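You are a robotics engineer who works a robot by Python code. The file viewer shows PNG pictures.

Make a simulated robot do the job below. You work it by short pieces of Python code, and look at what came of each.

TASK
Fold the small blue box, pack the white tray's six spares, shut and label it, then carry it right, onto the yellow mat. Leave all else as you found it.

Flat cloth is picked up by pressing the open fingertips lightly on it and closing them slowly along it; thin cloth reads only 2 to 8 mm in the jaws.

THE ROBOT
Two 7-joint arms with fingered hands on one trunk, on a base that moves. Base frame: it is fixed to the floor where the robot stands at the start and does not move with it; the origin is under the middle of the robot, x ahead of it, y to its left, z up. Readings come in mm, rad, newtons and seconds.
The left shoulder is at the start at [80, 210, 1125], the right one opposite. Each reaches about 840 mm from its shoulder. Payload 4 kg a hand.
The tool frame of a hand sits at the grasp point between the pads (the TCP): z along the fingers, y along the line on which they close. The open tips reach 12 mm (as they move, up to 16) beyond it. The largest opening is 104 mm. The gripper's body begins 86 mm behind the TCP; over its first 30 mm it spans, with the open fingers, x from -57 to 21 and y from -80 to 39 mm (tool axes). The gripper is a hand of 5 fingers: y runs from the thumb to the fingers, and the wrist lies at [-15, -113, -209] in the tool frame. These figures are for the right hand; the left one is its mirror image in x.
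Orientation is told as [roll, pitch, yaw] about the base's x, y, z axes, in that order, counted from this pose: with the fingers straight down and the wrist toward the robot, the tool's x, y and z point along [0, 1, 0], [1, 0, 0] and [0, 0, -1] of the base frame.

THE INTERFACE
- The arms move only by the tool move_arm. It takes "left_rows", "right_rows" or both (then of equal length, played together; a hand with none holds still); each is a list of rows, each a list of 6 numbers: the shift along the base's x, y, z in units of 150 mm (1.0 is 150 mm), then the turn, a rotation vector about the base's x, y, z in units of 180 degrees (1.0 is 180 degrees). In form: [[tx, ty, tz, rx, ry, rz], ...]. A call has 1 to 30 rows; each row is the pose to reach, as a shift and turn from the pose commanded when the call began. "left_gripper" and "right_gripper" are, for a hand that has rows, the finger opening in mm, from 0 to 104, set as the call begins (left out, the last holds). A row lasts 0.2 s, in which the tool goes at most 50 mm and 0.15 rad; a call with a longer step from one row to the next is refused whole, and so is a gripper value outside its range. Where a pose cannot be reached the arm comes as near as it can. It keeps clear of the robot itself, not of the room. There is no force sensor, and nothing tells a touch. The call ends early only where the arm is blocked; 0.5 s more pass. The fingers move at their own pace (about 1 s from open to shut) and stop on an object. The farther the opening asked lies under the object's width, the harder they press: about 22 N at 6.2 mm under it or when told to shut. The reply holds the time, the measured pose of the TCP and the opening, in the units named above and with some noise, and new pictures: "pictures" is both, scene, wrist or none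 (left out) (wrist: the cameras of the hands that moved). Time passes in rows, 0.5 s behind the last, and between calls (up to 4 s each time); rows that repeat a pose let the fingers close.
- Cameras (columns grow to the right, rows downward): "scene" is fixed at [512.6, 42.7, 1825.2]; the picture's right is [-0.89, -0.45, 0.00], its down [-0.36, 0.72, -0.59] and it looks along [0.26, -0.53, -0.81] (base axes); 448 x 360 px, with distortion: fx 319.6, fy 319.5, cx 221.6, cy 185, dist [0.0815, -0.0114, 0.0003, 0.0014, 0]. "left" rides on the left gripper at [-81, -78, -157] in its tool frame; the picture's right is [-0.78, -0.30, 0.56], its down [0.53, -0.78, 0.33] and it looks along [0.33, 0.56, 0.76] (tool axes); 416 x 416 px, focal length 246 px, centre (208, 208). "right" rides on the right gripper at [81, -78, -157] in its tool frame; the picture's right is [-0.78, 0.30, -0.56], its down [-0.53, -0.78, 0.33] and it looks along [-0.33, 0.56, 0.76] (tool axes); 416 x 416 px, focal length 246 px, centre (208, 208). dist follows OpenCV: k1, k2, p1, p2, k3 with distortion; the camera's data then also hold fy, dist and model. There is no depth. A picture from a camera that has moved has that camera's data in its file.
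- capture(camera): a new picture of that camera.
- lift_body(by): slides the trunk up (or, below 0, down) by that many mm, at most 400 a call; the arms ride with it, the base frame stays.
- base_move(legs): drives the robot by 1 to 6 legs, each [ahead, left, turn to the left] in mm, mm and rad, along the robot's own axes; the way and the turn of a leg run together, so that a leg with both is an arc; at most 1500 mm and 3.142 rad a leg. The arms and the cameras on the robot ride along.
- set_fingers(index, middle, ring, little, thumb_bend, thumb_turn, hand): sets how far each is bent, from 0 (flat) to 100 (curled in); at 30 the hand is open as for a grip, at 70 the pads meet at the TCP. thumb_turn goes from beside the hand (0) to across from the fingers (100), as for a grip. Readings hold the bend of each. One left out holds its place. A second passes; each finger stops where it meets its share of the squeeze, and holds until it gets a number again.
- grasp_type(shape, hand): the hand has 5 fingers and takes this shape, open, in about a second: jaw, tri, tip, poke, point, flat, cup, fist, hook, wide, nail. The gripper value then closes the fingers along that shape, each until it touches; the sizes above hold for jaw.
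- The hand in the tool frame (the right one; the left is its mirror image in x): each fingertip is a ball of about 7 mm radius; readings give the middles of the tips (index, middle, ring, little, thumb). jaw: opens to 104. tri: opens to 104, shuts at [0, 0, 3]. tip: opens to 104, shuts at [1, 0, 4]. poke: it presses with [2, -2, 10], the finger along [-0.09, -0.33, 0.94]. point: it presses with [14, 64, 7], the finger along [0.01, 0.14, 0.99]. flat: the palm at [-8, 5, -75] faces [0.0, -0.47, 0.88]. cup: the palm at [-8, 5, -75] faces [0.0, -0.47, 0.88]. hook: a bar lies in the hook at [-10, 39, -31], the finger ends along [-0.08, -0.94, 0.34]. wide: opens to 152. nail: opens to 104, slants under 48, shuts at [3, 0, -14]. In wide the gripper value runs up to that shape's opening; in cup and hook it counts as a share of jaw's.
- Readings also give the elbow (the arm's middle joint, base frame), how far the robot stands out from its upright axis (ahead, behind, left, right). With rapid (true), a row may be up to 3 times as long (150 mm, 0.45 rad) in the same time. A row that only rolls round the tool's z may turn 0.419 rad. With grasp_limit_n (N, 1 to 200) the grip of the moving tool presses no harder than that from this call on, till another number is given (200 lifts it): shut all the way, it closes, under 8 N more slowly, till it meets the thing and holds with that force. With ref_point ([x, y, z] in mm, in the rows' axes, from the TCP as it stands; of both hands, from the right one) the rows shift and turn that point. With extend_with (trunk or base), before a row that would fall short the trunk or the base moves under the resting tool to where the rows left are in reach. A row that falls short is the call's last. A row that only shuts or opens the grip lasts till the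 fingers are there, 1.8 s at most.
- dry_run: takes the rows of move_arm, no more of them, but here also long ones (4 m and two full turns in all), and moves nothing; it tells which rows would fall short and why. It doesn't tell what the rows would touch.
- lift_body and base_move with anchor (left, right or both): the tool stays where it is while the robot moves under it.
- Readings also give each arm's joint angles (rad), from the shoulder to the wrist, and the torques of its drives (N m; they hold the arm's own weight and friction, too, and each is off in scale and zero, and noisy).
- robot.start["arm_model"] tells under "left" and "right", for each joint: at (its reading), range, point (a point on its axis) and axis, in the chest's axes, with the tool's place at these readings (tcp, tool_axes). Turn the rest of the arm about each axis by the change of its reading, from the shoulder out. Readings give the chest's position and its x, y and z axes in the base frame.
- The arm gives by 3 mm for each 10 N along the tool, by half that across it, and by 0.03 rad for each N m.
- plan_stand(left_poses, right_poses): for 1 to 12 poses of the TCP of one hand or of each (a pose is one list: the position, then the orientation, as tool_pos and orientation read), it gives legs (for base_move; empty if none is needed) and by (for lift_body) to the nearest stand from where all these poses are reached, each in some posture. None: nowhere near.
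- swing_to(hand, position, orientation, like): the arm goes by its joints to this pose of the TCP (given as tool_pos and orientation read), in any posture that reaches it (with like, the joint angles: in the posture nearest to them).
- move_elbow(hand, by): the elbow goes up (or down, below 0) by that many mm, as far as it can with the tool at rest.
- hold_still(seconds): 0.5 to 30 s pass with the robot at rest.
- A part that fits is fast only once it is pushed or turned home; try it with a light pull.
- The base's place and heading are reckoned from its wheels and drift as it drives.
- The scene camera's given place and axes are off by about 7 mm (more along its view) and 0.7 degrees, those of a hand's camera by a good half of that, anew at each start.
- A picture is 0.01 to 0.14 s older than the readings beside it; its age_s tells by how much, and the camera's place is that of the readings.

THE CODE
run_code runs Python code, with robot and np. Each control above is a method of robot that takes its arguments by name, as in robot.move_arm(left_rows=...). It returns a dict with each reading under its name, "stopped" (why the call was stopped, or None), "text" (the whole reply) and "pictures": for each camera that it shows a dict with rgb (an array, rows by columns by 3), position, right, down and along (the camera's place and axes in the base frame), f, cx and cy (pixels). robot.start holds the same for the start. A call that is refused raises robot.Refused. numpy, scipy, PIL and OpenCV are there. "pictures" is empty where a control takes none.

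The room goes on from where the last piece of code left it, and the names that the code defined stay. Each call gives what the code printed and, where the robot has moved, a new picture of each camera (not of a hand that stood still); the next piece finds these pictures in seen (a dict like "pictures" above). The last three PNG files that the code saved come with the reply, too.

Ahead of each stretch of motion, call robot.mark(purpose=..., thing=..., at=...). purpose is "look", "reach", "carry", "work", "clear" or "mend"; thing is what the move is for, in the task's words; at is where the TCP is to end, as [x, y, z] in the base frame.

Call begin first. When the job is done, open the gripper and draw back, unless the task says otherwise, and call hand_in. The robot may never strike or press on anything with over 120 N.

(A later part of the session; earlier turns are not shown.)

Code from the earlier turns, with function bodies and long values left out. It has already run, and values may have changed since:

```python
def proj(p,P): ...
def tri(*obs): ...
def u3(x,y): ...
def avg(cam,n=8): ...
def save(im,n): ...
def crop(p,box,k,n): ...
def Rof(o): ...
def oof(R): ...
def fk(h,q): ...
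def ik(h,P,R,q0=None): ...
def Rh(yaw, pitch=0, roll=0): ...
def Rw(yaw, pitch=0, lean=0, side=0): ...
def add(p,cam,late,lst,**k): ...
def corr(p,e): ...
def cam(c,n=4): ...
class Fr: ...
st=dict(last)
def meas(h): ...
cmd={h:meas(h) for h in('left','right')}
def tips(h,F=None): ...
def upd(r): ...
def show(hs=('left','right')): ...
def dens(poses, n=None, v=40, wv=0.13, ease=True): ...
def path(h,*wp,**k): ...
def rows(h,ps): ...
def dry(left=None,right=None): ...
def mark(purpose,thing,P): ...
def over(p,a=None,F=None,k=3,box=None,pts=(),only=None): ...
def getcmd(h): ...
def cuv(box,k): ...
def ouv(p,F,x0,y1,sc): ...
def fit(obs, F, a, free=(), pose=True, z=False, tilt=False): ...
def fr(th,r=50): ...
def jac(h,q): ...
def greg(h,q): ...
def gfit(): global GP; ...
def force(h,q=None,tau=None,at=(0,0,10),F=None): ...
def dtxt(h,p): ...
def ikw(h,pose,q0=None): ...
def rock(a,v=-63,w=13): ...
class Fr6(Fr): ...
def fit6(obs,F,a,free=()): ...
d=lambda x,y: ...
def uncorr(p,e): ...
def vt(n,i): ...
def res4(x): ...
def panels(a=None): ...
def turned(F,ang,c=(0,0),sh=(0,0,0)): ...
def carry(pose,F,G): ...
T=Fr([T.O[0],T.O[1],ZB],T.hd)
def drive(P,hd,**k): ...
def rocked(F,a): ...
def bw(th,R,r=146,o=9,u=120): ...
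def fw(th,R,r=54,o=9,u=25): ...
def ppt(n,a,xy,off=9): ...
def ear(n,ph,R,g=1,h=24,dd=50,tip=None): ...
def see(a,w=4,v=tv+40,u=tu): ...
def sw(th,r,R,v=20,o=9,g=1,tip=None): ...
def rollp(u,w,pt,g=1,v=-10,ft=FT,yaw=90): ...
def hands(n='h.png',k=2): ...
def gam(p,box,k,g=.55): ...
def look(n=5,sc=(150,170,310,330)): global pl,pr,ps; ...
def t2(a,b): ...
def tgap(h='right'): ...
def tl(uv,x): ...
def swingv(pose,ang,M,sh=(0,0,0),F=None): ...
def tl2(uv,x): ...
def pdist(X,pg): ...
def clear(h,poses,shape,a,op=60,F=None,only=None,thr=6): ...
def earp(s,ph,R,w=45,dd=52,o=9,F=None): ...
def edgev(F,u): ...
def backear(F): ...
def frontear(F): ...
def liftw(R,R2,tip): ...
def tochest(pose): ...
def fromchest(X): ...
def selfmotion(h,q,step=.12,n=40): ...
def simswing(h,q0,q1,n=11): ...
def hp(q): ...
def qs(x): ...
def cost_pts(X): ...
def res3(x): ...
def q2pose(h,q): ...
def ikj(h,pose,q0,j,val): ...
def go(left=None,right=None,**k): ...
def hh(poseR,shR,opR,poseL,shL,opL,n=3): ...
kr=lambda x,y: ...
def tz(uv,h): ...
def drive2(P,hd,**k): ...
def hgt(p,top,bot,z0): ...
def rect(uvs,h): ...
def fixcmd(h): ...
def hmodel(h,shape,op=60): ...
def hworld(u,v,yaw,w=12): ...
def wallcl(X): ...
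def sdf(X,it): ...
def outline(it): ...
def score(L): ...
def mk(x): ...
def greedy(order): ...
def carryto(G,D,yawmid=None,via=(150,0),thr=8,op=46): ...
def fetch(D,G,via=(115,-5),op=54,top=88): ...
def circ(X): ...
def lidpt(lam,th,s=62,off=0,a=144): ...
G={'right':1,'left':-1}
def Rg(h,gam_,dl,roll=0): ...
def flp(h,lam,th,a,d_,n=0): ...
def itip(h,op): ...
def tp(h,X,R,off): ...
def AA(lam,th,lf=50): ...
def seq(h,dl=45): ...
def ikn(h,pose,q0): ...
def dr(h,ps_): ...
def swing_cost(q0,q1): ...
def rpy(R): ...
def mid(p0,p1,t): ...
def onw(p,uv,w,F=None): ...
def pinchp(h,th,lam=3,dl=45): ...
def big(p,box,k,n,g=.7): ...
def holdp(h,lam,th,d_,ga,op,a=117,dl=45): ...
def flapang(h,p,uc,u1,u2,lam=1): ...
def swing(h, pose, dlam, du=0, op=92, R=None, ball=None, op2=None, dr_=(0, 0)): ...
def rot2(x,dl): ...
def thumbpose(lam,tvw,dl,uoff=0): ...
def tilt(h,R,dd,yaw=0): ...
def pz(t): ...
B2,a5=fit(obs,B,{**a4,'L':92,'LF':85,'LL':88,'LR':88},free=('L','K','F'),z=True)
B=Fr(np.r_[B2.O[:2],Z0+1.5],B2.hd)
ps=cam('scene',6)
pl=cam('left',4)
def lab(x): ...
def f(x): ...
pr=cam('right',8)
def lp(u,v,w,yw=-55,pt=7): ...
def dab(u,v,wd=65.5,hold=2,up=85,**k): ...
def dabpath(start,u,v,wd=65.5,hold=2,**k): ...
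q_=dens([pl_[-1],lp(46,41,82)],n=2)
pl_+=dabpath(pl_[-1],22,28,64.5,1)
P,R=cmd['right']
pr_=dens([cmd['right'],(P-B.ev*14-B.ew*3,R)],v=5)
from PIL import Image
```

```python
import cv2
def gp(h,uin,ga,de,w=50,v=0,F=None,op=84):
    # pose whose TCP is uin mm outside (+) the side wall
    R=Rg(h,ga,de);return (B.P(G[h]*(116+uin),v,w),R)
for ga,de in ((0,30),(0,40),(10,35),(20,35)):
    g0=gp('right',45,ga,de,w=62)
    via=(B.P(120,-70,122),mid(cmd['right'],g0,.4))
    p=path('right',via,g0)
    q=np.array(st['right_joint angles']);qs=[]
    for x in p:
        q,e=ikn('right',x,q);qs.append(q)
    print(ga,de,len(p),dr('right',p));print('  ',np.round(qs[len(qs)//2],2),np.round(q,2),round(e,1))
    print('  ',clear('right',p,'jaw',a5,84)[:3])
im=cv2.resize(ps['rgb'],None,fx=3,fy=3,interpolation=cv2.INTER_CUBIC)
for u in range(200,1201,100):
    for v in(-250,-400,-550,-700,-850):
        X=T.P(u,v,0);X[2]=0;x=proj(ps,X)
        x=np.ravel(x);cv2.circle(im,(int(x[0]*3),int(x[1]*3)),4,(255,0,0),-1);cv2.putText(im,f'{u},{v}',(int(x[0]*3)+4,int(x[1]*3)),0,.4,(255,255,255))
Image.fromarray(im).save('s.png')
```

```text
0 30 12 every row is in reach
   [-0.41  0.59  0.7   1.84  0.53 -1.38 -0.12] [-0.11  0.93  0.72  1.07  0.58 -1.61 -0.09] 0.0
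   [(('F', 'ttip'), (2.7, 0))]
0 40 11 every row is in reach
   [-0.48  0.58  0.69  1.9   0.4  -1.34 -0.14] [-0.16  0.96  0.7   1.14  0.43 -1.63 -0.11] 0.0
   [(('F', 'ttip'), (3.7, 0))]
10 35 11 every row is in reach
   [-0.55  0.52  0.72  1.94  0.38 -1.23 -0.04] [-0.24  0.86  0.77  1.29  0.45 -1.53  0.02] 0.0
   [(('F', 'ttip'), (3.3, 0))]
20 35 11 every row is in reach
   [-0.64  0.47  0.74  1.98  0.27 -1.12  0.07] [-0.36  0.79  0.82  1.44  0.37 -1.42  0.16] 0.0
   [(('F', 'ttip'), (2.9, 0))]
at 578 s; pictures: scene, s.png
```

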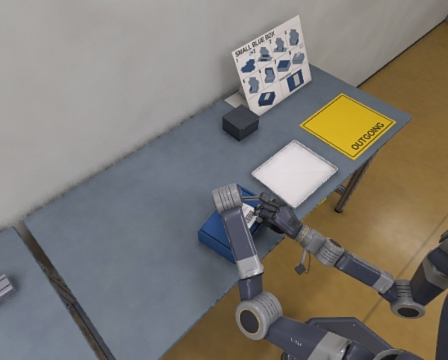

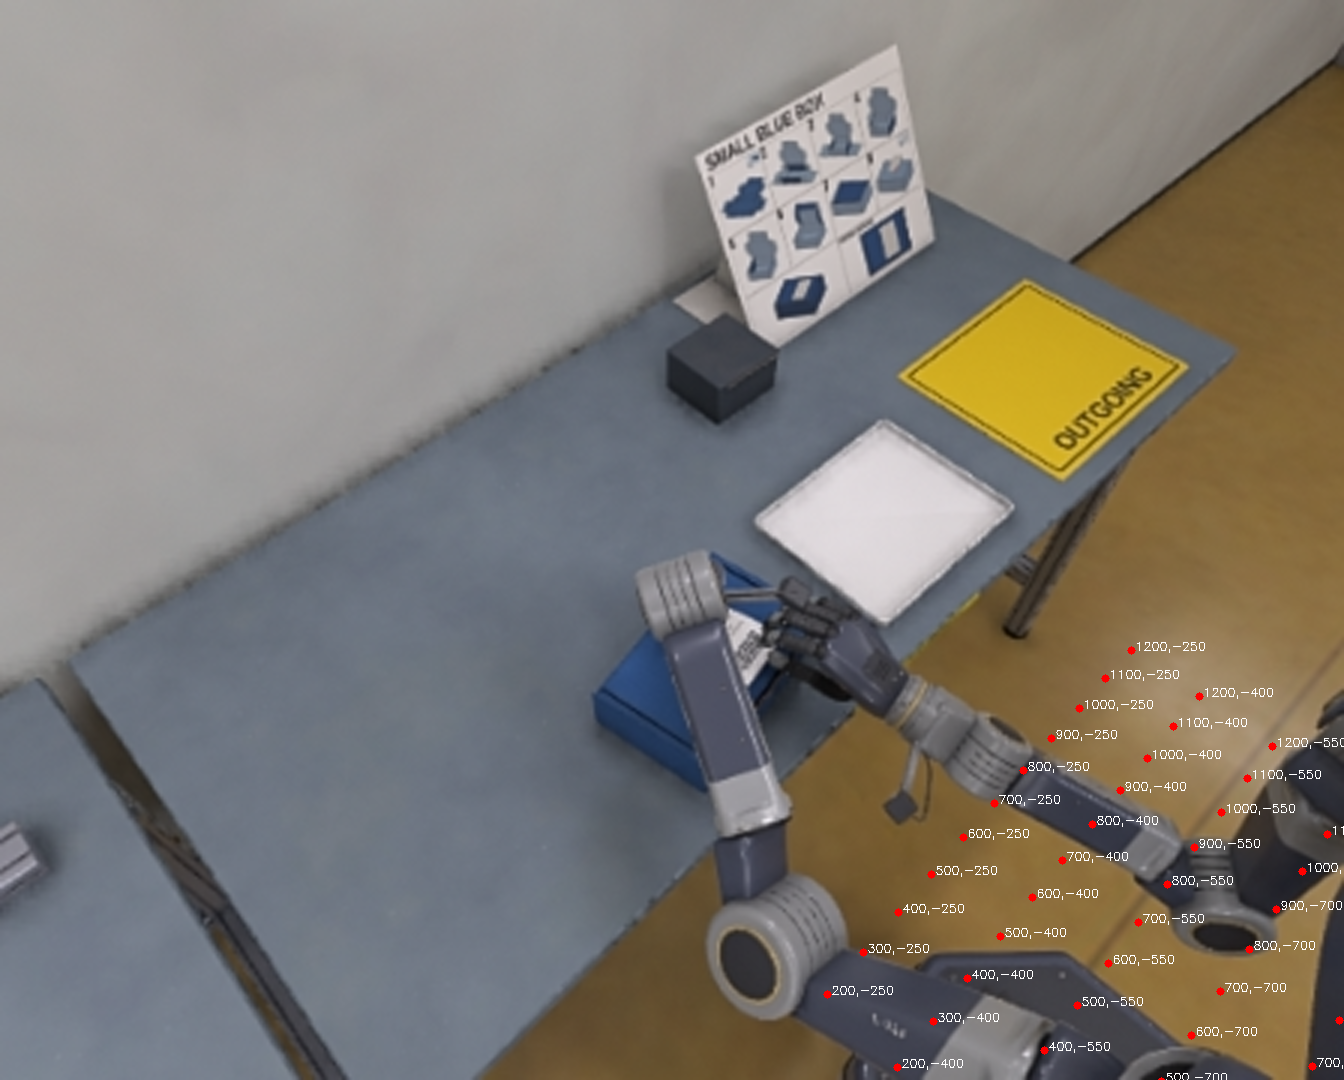

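```python
g0R=gp('right',60,0,32,w=85)
via0=(B.P(50,-74,120),mid(cmd['right'],g0R,.08))
via=(B.P(130,-62,120),mid(cmd['right'],g0R,.45))
pR=path('right',via0,via,g0R)
s0=cmd['left']
pL=dens([s0,lp(22,28,75),lp(18,20,85),lp(2,-6,86),lp(0,-8,75),lp(0,-8,64)],v=[7,9,16,9,5]);pL+=[pL[-1]]*2
p2=dens([pL[-1],lp(0,-8,75),lp(6,-8,85),lp(40,-8,85),lp(44,-8,75),lp(44,-8,64)],v=[7,9,22,9,5]);p2+=[p2[-1]]*2
pL+=p2
print(len(pR),len(pL),dr('right',pR),dr('left',pL))
n=max(len(pR),len(pL))
print(min((hh(pR[min(i,len(pR)-1)],'jaw',16,pL[min(i,len(pL)-1)],'jaw',36,1)[0],i) for i in range(n)))
print(clear('right',pR,'jaw',a5,16)[:3])
```

```text
12 21 every row is in reach every row is in reach
((57.5, 'itip', 'tmc'), 0)
[]
at 578 s; pictures: scene
```

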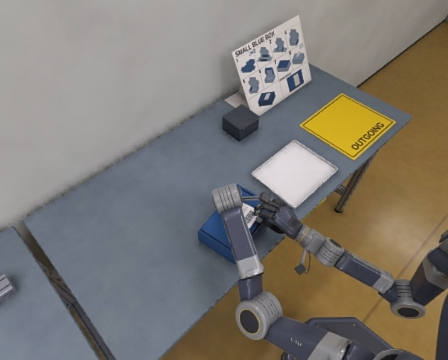

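```python
pL=[s0]*2+pL
mark('work','label',pL[-1][0])
go(left=pL,right=pR)
show();print(force('left'))
look(3,None)
```

```text
t 584.0 stopped None
left tcp [ 32.9 -31.5  80.4] err [ 3.3 -0.8  8.6] rot [-1.4 -0.2  0. ] gap 35.5 bend [56.0, 58.0, 56.0, 56.0, 55.0, 100.0]
  tips [[56.7, -22.8, 74.3], [45.2, -9.9, 73.4], [38.5, 5.1, 75.4], [31.3, 20.0, 85.8], [12.6, -47.1, 80.5]]
  q [0.089, 1.201, -0.656, 1.119, 0.913, -1.576, -0.143] tau [0.71, 6.93, -0.64, 0.3, -0.44, -1.45, -0.05]
right tcp [175.8  -0.7  84.6] err [-0.2 -0.7 -0.4] rot [0.3 0.5 0.3] gap 16.3 bend [64.0, 63.0, 64.0, 64.0, 63.0, 100.0]
  tips [[168.8, 14.2, 87.6], [178.0, 14.6, 72.2], [189.3, 13.9, 61.1], [207.7, 17.2, 55.1], [173.1, -16.3, 82.7]]
  q [-0.07, 0.969, 0.67, 1.094, 0.572, -1.67, -0.045] tau [0.08, 17.55, -3.45, 2.41, 1.61, 0.51, 0.01]
[ -3.7  -3.  -13.8]
at 584 s; pictures: scene, right, left, h.png
```

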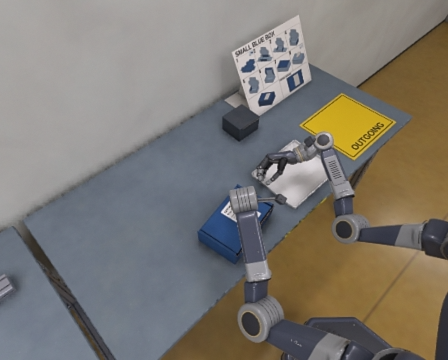

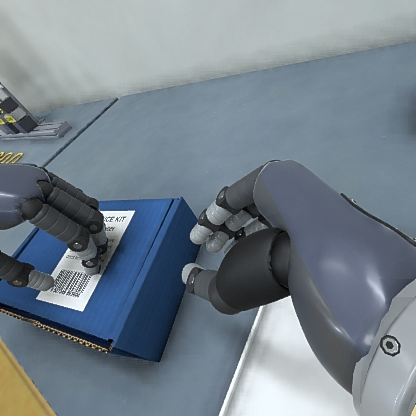

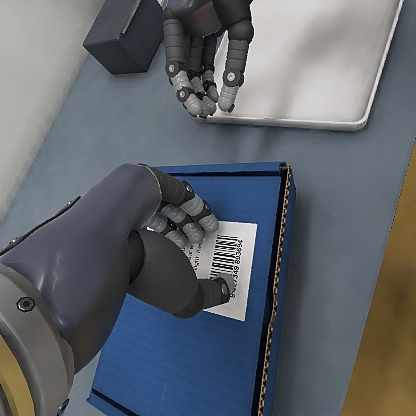

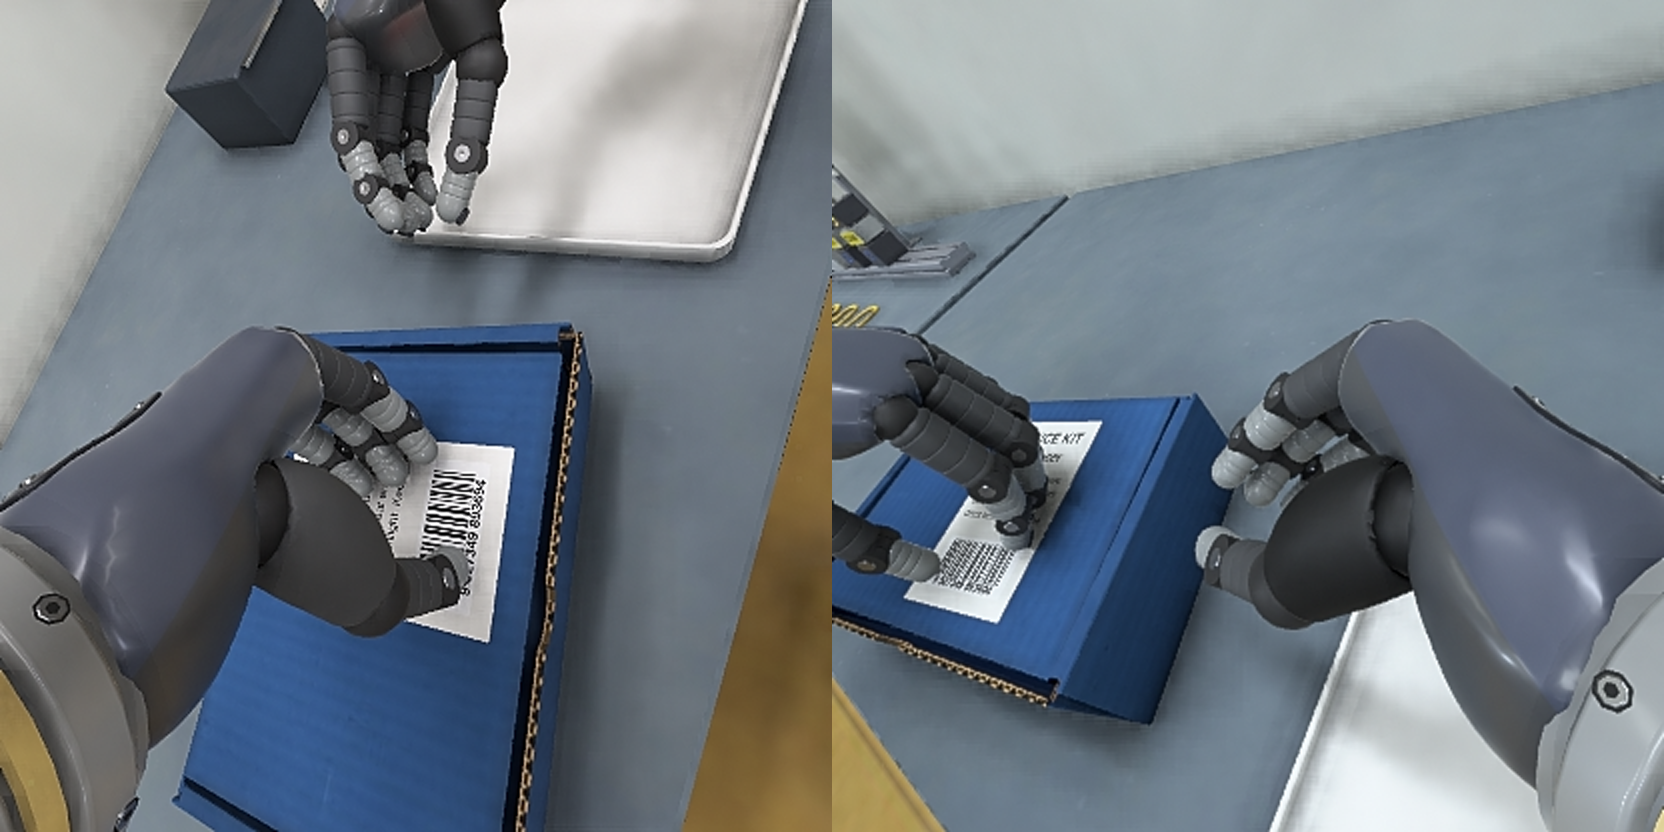

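```python
def hop(s,u0,v0,u,v,wd):
    d_=np.array([u-u0,v-v0],float);d_/=np.linalg.norm(d_)
    p=dens([s,lp(u0,v0,74),lp(u0+5*d_[0],v0+5*d_[1],83),lp(u-4*d_[0],v-4*d_[1],83),lp(u,v,74),lp(u,v,wd)],v=[8,10,22,10,6]);return p+[p[-1]]*2
p1=hop(cmd['left'],44,-8,42,-37,62.5)
p2=hop(p1[-1],42,-37,0,-40,62.5)
print(len(p1+p2),dr('left',p1+p2))
mark('work','label',p2[-1][0])
go(left=p1+p2)
show(('left',));print(force('left'))
look(3,None)
```

```text
18 every row is in reach
t 587.8 stopped None
left tcp [-12.3 -60.2  78.1] err [2.1 2.5 7.8] rot [-1.4 -0.1  0. ] gap 37.3 bend [57.0, 58.0, 57.0, 56.0, 55.0, 100.0]
  tips [[11.5, -51.6, 72.1], [-0.4, -38.1, 73.1], [-7.2, -23.9, 72.8], [-13.8, -8.7, 83.4], [-32.6, -75.8, 78.3]]
  q [0.206, 1.094, -0.635, 1.346, 0.911, -1.684, -0.126] tau [0.74, 6.27, -0.65, 0.59, -0.48, -1.32, -0.07]
[ -3.4  -2.4 -14. ]
at 588 s; pictures: scene, left, h.png
```

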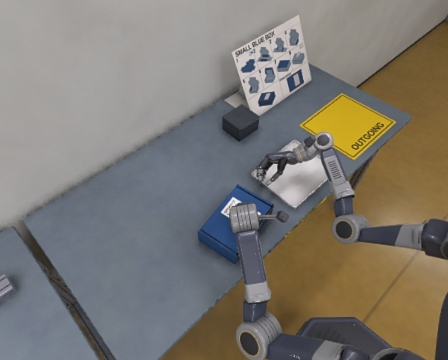

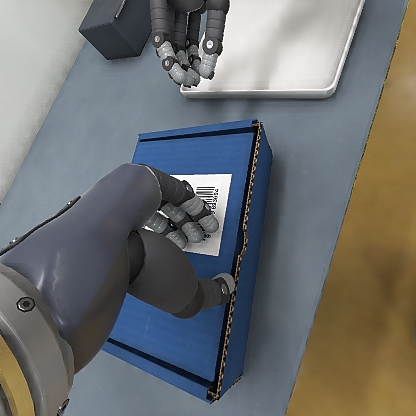

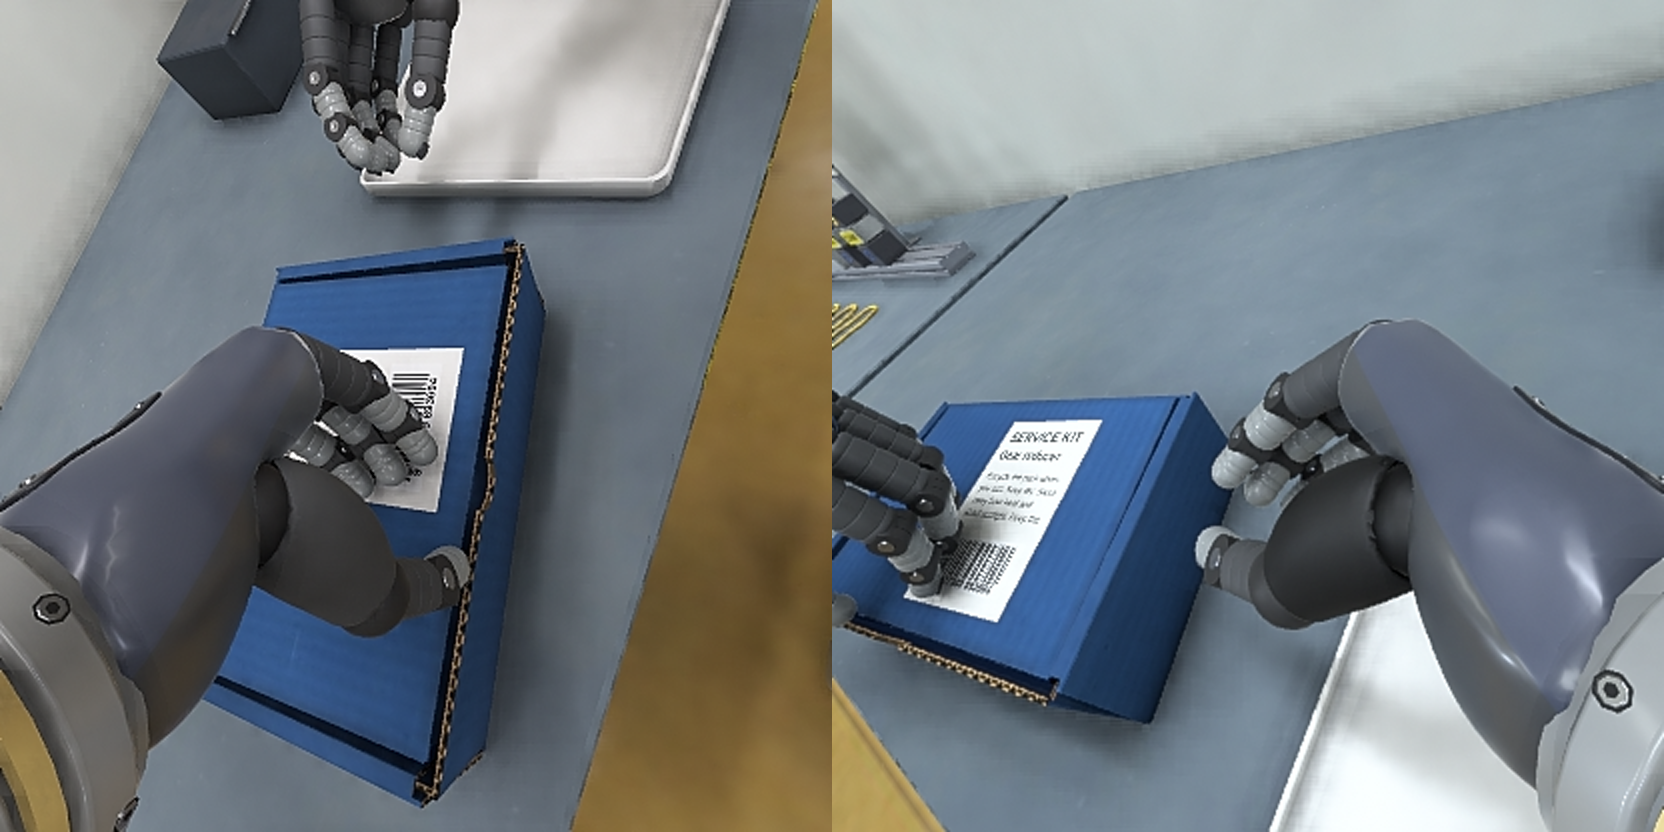

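```python
import linecache
ks=[k for k in linecache.cache if 'lp(' in ''.join(linecache.cache[k][2]) and not k.startswith('/usr')] 
print(ks[-12:])
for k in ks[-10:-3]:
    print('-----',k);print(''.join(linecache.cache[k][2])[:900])
pr=cam('right',10);pl=cam('left',10)
mr=big(pr,(0,185,170,365),6,'r.png',0) if False else None
crop(pr,(0,185,170,365),6,'r.png');crop(pl,(150,150,280,290),7,'l.png')
```

```text
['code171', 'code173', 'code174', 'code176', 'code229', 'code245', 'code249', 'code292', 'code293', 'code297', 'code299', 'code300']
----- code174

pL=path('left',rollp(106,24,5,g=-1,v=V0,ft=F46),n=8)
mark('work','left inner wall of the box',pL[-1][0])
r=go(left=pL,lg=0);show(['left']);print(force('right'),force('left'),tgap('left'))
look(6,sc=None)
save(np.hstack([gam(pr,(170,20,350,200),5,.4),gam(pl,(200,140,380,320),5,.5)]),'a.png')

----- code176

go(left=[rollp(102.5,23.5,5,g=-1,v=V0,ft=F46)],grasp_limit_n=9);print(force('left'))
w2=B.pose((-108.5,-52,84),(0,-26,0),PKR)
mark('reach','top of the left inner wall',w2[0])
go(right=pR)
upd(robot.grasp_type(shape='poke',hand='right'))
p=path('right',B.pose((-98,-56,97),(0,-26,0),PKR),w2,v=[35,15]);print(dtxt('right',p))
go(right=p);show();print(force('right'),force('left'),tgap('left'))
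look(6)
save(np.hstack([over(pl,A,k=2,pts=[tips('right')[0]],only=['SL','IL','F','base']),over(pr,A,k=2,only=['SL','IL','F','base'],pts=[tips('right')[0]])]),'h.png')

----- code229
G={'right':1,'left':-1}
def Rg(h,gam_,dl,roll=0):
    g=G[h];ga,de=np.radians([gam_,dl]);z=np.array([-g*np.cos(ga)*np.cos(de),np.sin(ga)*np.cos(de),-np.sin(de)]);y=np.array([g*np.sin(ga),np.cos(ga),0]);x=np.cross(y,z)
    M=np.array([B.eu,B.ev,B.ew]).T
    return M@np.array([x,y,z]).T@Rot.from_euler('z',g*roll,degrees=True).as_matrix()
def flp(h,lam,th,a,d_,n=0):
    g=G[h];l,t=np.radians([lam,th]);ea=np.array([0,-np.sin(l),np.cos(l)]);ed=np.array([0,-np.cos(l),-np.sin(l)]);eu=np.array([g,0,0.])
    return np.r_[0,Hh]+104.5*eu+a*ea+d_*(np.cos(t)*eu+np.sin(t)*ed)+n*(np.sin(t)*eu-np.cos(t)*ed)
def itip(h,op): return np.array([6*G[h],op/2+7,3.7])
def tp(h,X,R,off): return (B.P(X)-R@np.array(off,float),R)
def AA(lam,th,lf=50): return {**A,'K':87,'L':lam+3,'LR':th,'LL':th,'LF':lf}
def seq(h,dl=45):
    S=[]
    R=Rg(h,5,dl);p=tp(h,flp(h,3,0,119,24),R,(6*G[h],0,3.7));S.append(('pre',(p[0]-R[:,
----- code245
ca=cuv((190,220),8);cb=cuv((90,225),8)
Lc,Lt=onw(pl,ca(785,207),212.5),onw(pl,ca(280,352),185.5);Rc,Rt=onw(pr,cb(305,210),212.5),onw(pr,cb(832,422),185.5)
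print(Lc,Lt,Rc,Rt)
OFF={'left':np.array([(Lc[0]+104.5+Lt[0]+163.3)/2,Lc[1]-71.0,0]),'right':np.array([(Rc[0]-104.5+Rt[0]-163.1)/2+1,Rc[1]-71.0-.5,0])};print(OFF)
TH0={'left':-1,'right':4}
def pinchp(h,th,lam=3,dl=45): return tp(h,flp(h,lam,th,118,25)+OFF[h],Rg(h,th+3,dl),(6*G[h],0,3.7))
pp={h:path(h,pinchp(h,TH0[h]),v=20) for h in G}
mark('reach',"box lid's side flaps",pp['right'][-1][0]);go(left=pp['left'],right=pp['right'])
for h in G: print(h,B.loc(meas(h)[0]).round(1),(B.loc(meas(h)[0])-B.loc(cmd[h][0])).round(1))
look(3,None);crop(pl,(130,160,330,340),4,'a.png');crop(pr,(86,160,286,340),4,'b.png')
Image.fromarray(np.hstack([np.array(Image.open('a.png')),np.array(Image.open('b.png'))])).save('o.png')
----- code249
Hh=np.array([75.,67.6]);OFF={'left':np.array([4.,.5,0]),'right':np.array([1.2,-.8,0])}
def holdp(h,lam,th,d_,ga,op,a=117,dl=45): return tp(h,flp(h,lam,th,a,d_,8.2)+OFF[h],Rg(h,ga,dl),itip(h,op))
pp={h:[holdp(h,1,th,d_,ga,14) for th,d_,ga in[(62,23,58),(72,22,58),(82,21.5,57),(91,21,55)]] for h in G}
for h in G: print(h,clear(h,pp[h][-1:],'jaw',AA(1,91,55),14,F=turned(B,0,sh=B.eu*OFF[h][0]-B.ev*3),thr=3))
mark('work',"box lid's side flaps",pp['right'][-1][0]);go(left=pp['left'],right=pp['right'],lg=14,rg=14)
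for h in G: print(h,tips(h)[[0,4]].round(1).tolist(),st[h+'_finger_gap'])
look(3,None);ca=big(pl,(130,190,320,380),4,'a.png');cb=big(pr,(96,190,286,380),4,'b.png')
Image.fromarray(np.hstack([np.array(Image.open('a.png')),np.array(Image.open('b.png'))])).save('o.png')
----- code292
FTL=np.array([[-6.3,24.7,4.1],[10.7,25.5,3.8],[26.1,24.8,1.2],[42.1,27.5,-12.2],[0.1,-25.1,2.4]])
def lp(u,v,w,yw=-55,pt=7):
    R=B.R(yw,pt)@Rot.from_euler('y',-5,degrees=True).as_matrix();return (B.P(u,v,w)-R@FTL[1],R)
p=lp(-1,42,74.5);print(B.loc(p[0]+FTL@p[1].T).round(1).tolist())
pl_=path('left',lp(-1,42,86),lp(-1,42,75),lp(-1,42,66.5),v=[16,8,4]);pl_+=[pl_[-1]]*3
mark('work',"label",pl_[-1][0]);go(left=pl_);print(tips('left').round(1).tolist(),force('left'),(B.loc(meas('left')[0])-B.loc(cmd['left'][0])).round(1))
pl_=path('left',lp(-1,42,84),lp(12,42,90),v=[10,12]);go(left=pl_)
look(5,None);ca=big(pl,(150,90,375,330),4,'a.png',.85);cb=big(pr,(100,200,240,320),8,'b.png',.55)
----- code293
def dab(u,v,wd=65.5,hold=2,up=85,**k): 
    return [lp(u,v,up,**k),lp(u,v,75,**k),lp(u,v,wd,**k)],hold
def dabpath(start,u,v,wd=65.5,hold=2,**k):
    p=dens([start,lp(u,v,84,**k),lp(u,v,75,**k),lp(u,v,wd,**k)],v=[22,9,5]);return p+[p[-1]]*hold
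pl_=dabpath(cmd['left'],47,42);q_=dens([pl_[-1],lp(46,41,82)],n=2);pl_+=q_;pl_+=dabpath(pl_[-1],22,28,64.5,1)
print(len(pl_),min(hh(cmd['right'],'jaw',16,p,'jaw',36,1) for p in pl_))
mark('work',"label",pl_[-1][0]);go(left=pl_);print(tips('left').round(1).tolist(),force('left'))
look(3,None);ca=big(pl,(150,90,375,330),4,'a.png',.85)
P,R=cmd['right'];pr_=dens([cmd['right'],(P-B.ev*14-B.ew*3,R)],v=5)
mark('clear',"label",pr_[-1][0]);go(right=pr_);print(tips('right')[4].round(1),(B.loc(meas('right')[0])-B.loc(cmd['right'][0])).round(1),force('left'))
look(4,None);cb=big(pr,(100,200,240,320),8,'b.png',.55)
at 588 s; pictures: r.png, l.png
```

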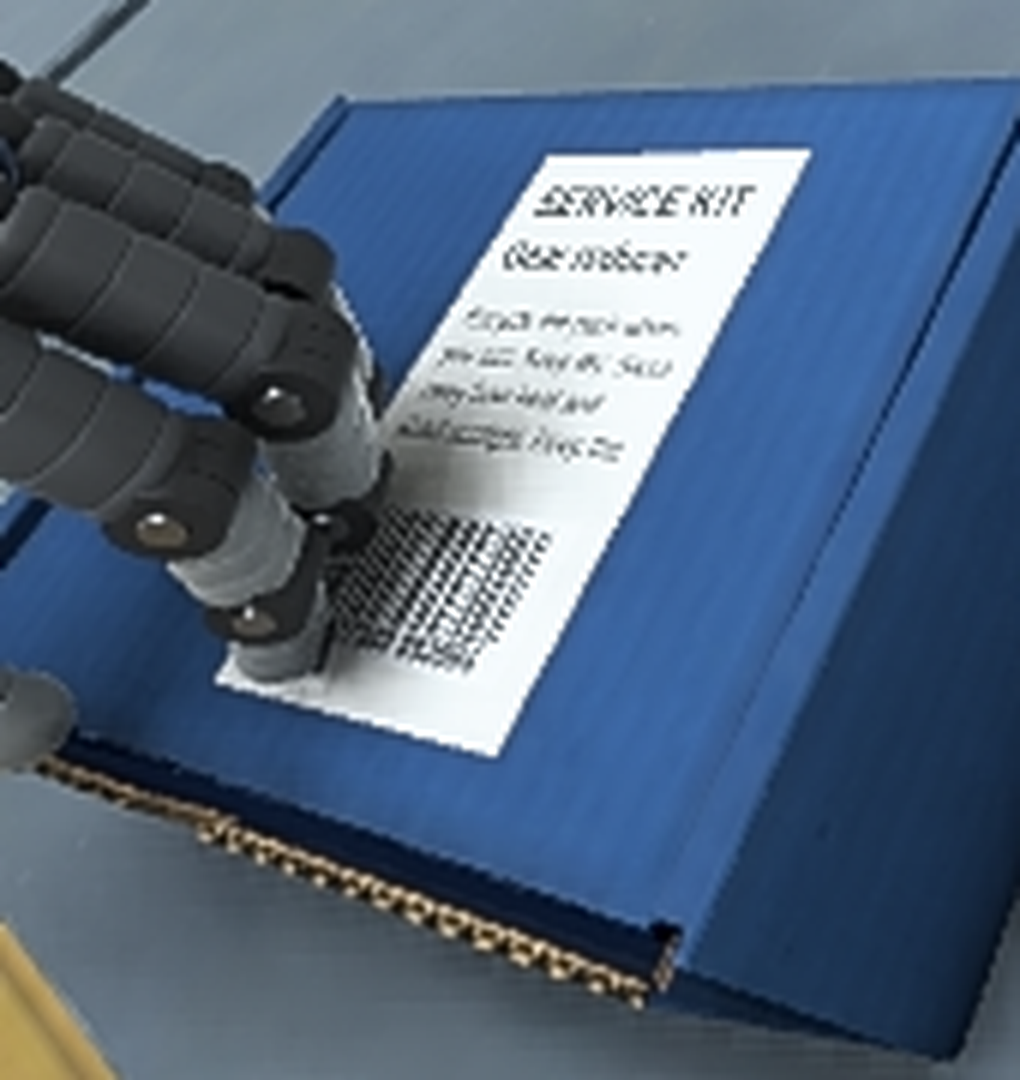

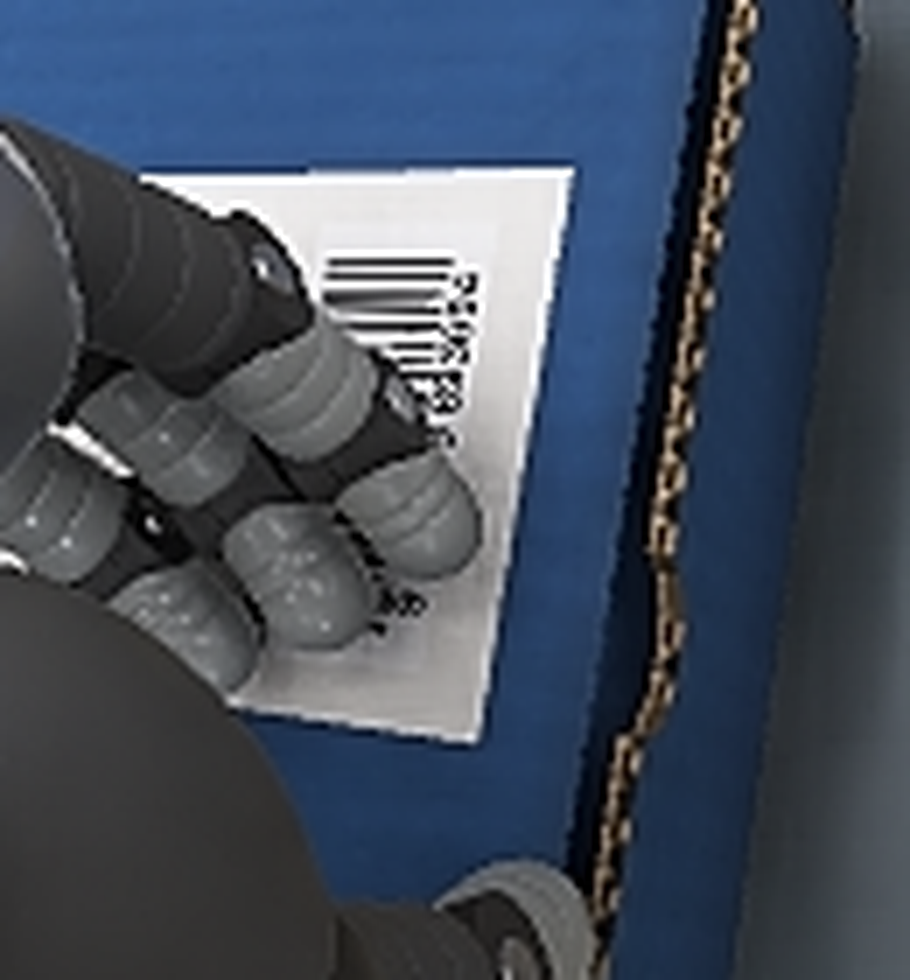

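```python
g0L=gp('left',55,2,32,w=85)
s=cmd['left'];up=lp(0,-40,76);up2=lp(-12,-38,96)
via=(B.P(-110,-28,115),mid(s,g0L,.55))
pL=dens([s,up,up2,via,g0L],v=[8,18,40,35])
q=np.array(st['left_joint angles'])
for x in pL:
    q,e=ikn('left',x,q)
print(len(pL),dr('left',pL),q.round(2),clear('left',pL[3:],'jaw',a5,36)[:3])
gL=gp('left',3,2,32,w=48);gR=gp('right',3,2,32,w=48)
print(dr('left',pL+[gL,(gL[0]+[0,0,70],gL[1])]),dr('right',[gR,(gR[0]+[0,0,70],gR[1])]))
print(ikn('left',gL,q),ikn('right',gR,np.array(st['right_joint angles'])))
```

```text
14 every row is in reach [ 0.52  0.65 -0.16  1.5   1.01 -1.39  0.4 ] []
every row is in reach every row is in reach
(array([ 0.42,  0.55, -0.21,  1.51,  0.94, -1.24,  0.41]), np.float64(0.00037846179085156823)) (array([-0.23,  0.83,  0.69,  1.19,  0.58, -1.52, -0.02]), np.float64(0.0006095269426371667))
at 588 s; pictures: scene
```

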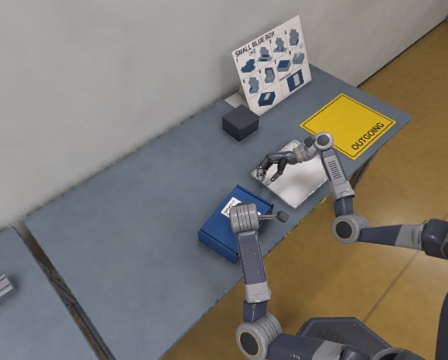

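```python
mark('reach','small blue box',pL[-1][0])
go(left=pL)
show()
look(8,None)
crop(pr,(0,185,200,375),5,'r.png');crop(pl,(216,185,416,375),5,'l.png')
```

```text
t 591.1 stopped None
left tcp [-171.5    0.1   84.8] err [-0.5  0.1 -0.2] rot [-0.9  0.2  0.3] gap 36.9 bend [57.0, 56.0, 56.0, 56.0, 55.0, 100.0]
  tips [[-166.3, 25.2, 88.2], [-175.0, 25.0, 73.8], [-187.5, 25.6, 61.3], [-204.8, 26.2, 55.0], [-167.9, -25.3, 84.3]]
  q [0.538, 0.635, -0.182, 1.508, 1.028, -1.372, 0.405] tau [0.29, 10.22, 0.62, 5.44, 0.92, 0.93, -0.12]
right tcp [174.6  -0.1  84.6] err [-1.4 -0.1 -0.4] rot [0.3 0.5 0.2] gap 16.3 bend [64.0, 63.0, 64.0, 64.0, 63.0, 100.0]
  tips [[167.6, 14.8, 87.6], [176.8, 15.2, 72.2], [188.1, 14.5, 61.1], [206.5, 17.8, 55.1], [171.8, -15.7, 82.7]]
  q [-0.07, 0.967, 0.67, 1.098, 0.572, -1.67, -0.045] tau [0.13, 16.71, -3.44, 2.23, 1.69, 0.51, 0.01]
at 591 s; pictures: scene, left, h.png, r.png, l.png
```

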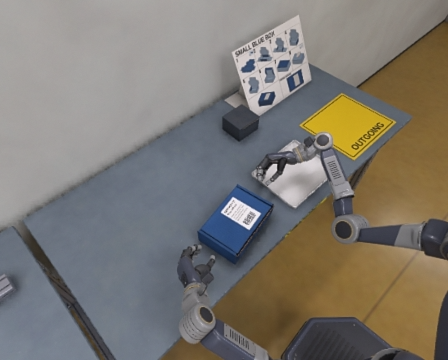

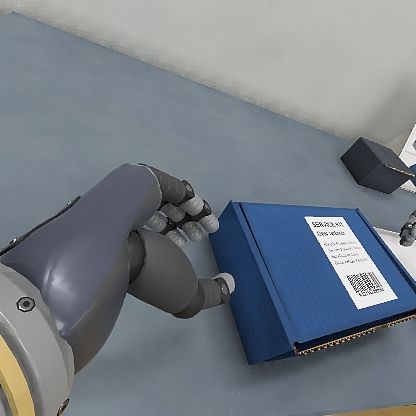

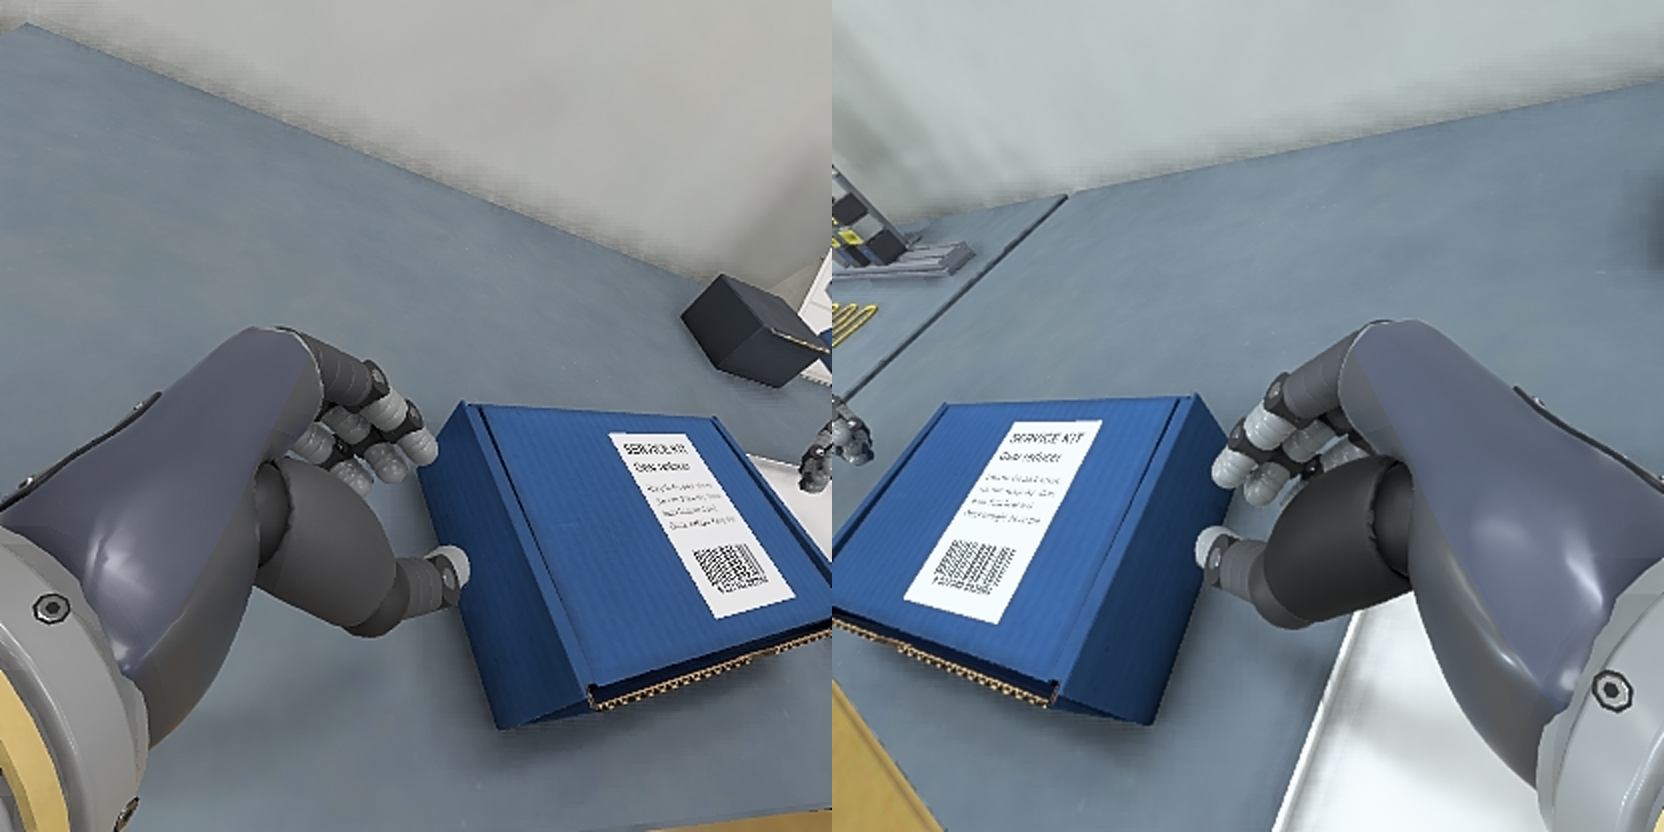

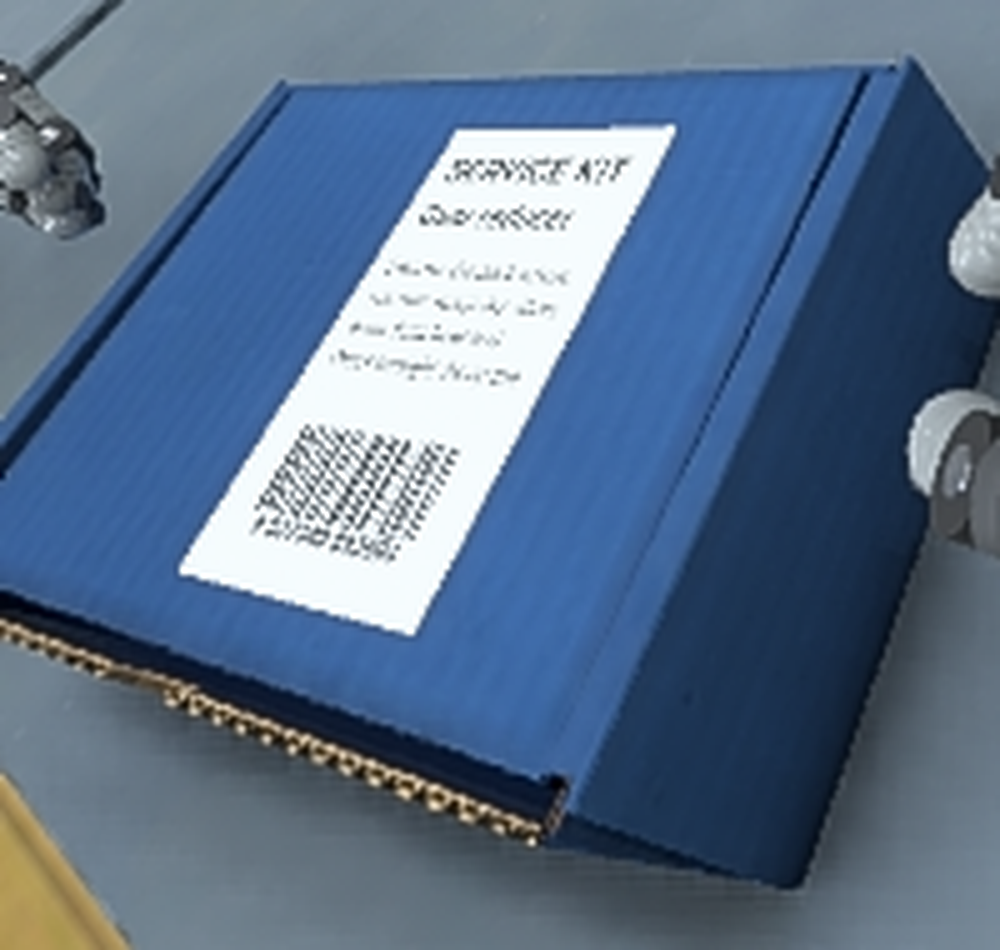

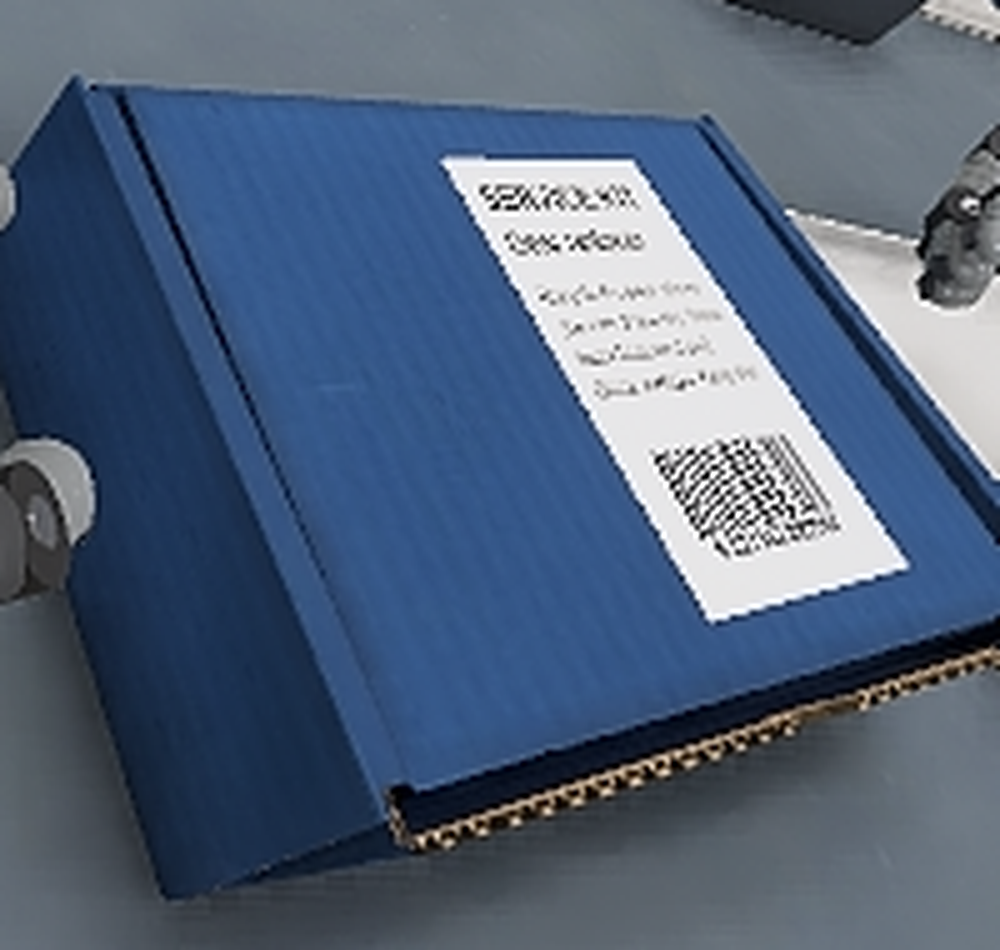

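```python
mR=lambda x,y:(0+x/5-.5,185+y/5-.5);mL=lambda x,y:(216+x/5-.5,185+y/5-.5)
for n,a_,b_ in (('lab far left',(441,157),(455,129)),('lab far right',(632,159),(678,125)),('lab near right',(911,567),(414,637)),('lab near left',(712,623),(178,573))):
    print(n,onw(pl,mL(*a_),67,B).round(1),onw(pr,mR(*b_),67,B).round(1),end=' ')
    try:
        r_=tri([(pl,mL(*a_)),(pr,mR(*b_))]);print(B.loc(r_[0] if isinstance(r_,tuple) else r_).round(1))
    except Exception as e: print(e)
print('L wall top back',onw(pl,mL(76,75),69,B).round(1),'top front',onw(pl,mL(385,800),69,B).round(1),'bottom front',onw(pl,mL(165,898),-1,B).round(1))
print('R wall top back',onw(pr,mR(910,56),69,B).round(1),'top front',onw(pr,mR(570,790),69,B).round(1),'bottom front',onw(pr,mR(800,888),-1,B).round(1))
print(force('left'),force('right'))
```

```text
lab far left [-10.   54.7  67. ] [-20.4  56.6  67. ] tuple indices must be integers or slices, not str
lab far right [67.7 56.2 67. ] [58.2 57.5 67. ] tuple indices must be integers or slices, not str
lab near right [ 61.7 -60.6  67. ] [ 65.1 -59.2  67. ] tuple indices must be integers or slices, not str
lab near left [-14.1 -61.8  67. ] [-10.1 -60.2  67. ] tuple indices must be integers or slices, not str
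L wall top back [-114.    73.2   69. ] top front [-113.   -74.7   69. ] bottom front [-113.1  -75.8   -1. ]
R wall top back [117.4  74.7  69. ] top front [116.6 -73.1  69. ] bottom front [116.6 -74.6  -1. ]
[-0.7 -1.  -0.6] [-2.6  1.6 -0.6]
at 591 s; pictures: none, as the robot has not moved
```

```python
def t2(a_,b_):
    X,e=tri((pl,mL(*a_)),(pr,mR(*b_)));return B.loc(X).round(1),e
for n,a_,b_ in (('lab far left',(441,157),(455,129)),('lab far right',(632,159),(678,125)),('lab near right',(911,567),(414,637)),('lab near left',(712,623),(178,573)),
                ('lid back left',(127,88),(293,88)),('lid back right',(697,122),(858,72)),('wall back left',(76,75),(281,80)),('wall back right',(706,113),(910,56))):
    print(n,t2(a_,b_))
# straightness of the label's long edges
def edge(p,a_,b_,m):
    g=p['rgb'].astype(float)[...,0];a_=np.array(m(*a_));b_=np.array(m(*b_));d_=(b_-a_)/np.linalg.norm(b_-a_);n_=np.array([-d_[1],d_[0]])
    from scipy.ndimage import map_coordinates
    out=[]
    for t in np.linspace(.04,.96,14):
        o=[]
        for dt in(-2,-1,0,1,2):
            s=np.linspace(-3,3,61);X=a_+t*(b_-a_)+dt*d_+s[:,None]*n_;y=map_coordinates(g,[X[:,1],X[:,0]],order=1)
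            y=(y-y[0])/(y[-1]-y[0]);o.append(s[np.argmin(abs(y-.5))])
        out.append(np.mean(o))
    return np.round(out,1)
print(edge(pl,(441,157),(712,623),mL));print(edge(pl,(632,159),(911,567),mL));print(edge(pr,(455,129),(178,573),mR));print(edge(pr,(678,125),(414,637),mR))
```

```text
lab far left (array([-14. ,  53.1,  70.2]), [0.8, 0.8])
lab far right (array([62.4, 54.4, 70.1]), [0.5, 0.5])
lab near right (array([ 63.9, -59.8,  65.9]), [0.7, 0.7])
lab near left (array([-12.1, -60.9,  65.7]), [0.8, 0.8])
lid back left (array([-102.1,   69.9,   69.8]), [0.3, 0.3])
lid back right (array([106.6,  69.2,  70.2]), [0.2, 0.2])
wall back left (array([-113.7,   74. ,   68.9]), [0.5, 0.5])
wall back right (array([117.6,  74.2,  69.1]), [0.3, 0.3])
[0.3 0.4 0.4 0.3 0.3 0.3 0.3 0.3 0.2 0.2 0.3 0.2 0.3 0.2]
[0.  0.  0.1 0.1 0.1 0.2 0.2 0.1 0.1 0.2 0.2 0.1 0.2 0.1]
[-0.5 -0.4 -0.4 -0.3 -0.3 -0.1 -0.1 -0.   0.1  0.2  0.2  0.2  0.4  0.4]
[-0.3 -0.3 -0.2 -0.  -0.2 -0.3  0.  -0.  -0.1  0.   0.1 -0.   0.1  0.3]
at 591 s; pictures: none, as the robot has not moved
```

```python
WALL={'left':113.5,'right':117.}
def gw(h,out,w=48,ga=2,de=32,F=None):
    return (B.P(G[h]*(WALL[h]+out),0,w),Rg(h,ga,de))
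F0_={h:force(h) for h in G}
pp={h:dens([cmd[h],gw(h,28,52),gw(h,16),gw(h,5)],v=[11,6,3.7]) for h in G}
print({h:len(pp[h]) for h in G},[clear(h,pp[h][:5],'jaw',a5,90)[:2] for h in G])
n=max(len(p) for p in pp.values());pp={h:dens([cmd[h],gw(h,28,52),gw(h,16),gw(h,5)],v=[11,6,3.7],n=n) for h in G}
mark('reach','small blue box',pp['right'][-1][0])
go(left=pp['left'],right=pp['right'],lg=90,rg=90)
show();print({h:force(h)-F0_[h] for h in G})
look(3,None)
```

```text
{'right': 10, 'left': 10} [[], []]
t 593.5 stopped None
left tcp [-126.6    2.    49.9] err [-8.1  2.   1.9] rot [-0.8  0.2  0.7] gap 89.7 bend [36.0, 35.0, 35.0, 36.0, 36.0, 99.0]
  tips [[-123.5, 53.7, 51.3], [-131.0, 54.0, 38.7], [-144.1, 55.2, 25.6], [-165.3, 51.5, 21.0], [-123.9, -52.4, 46.3]]
  q [0.452, 0.546, -0.215, 1.517, 0.962, -1.241, 0.41] tau [-6.64, 9.39, -3.64, 5.44, 2.76, 0.26, 0.0]
right tcp [128.4   0.   49.2] err [6.4 0.  1.2] rot [ 0.5  0.3 -0.1] gap 88.7 bend [35.0, 36.0, 36.0, 38.0, 36.0, 99.0]
  tips [[124.3, 52.3, 51.1], [133.6, 51.5, 37.6], [144.4, 51.6, 25.3], [164.8, 48.5, 20.8], [126.8, -54.1, 45.9]]
  q [-0.22, 0.85, 0.716, 1.189, 0.569, -1.546, -0.024] tau [-5.82, 14.08, -7.3, 1.31, 3.1, -0.86, 0.09]
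{'right': array([-11.5,  -0.9,   0.1]), 'left': array([13.3,  0.5, -0.4])}
at 593 s; pictures: scene, right, left, h.png
```

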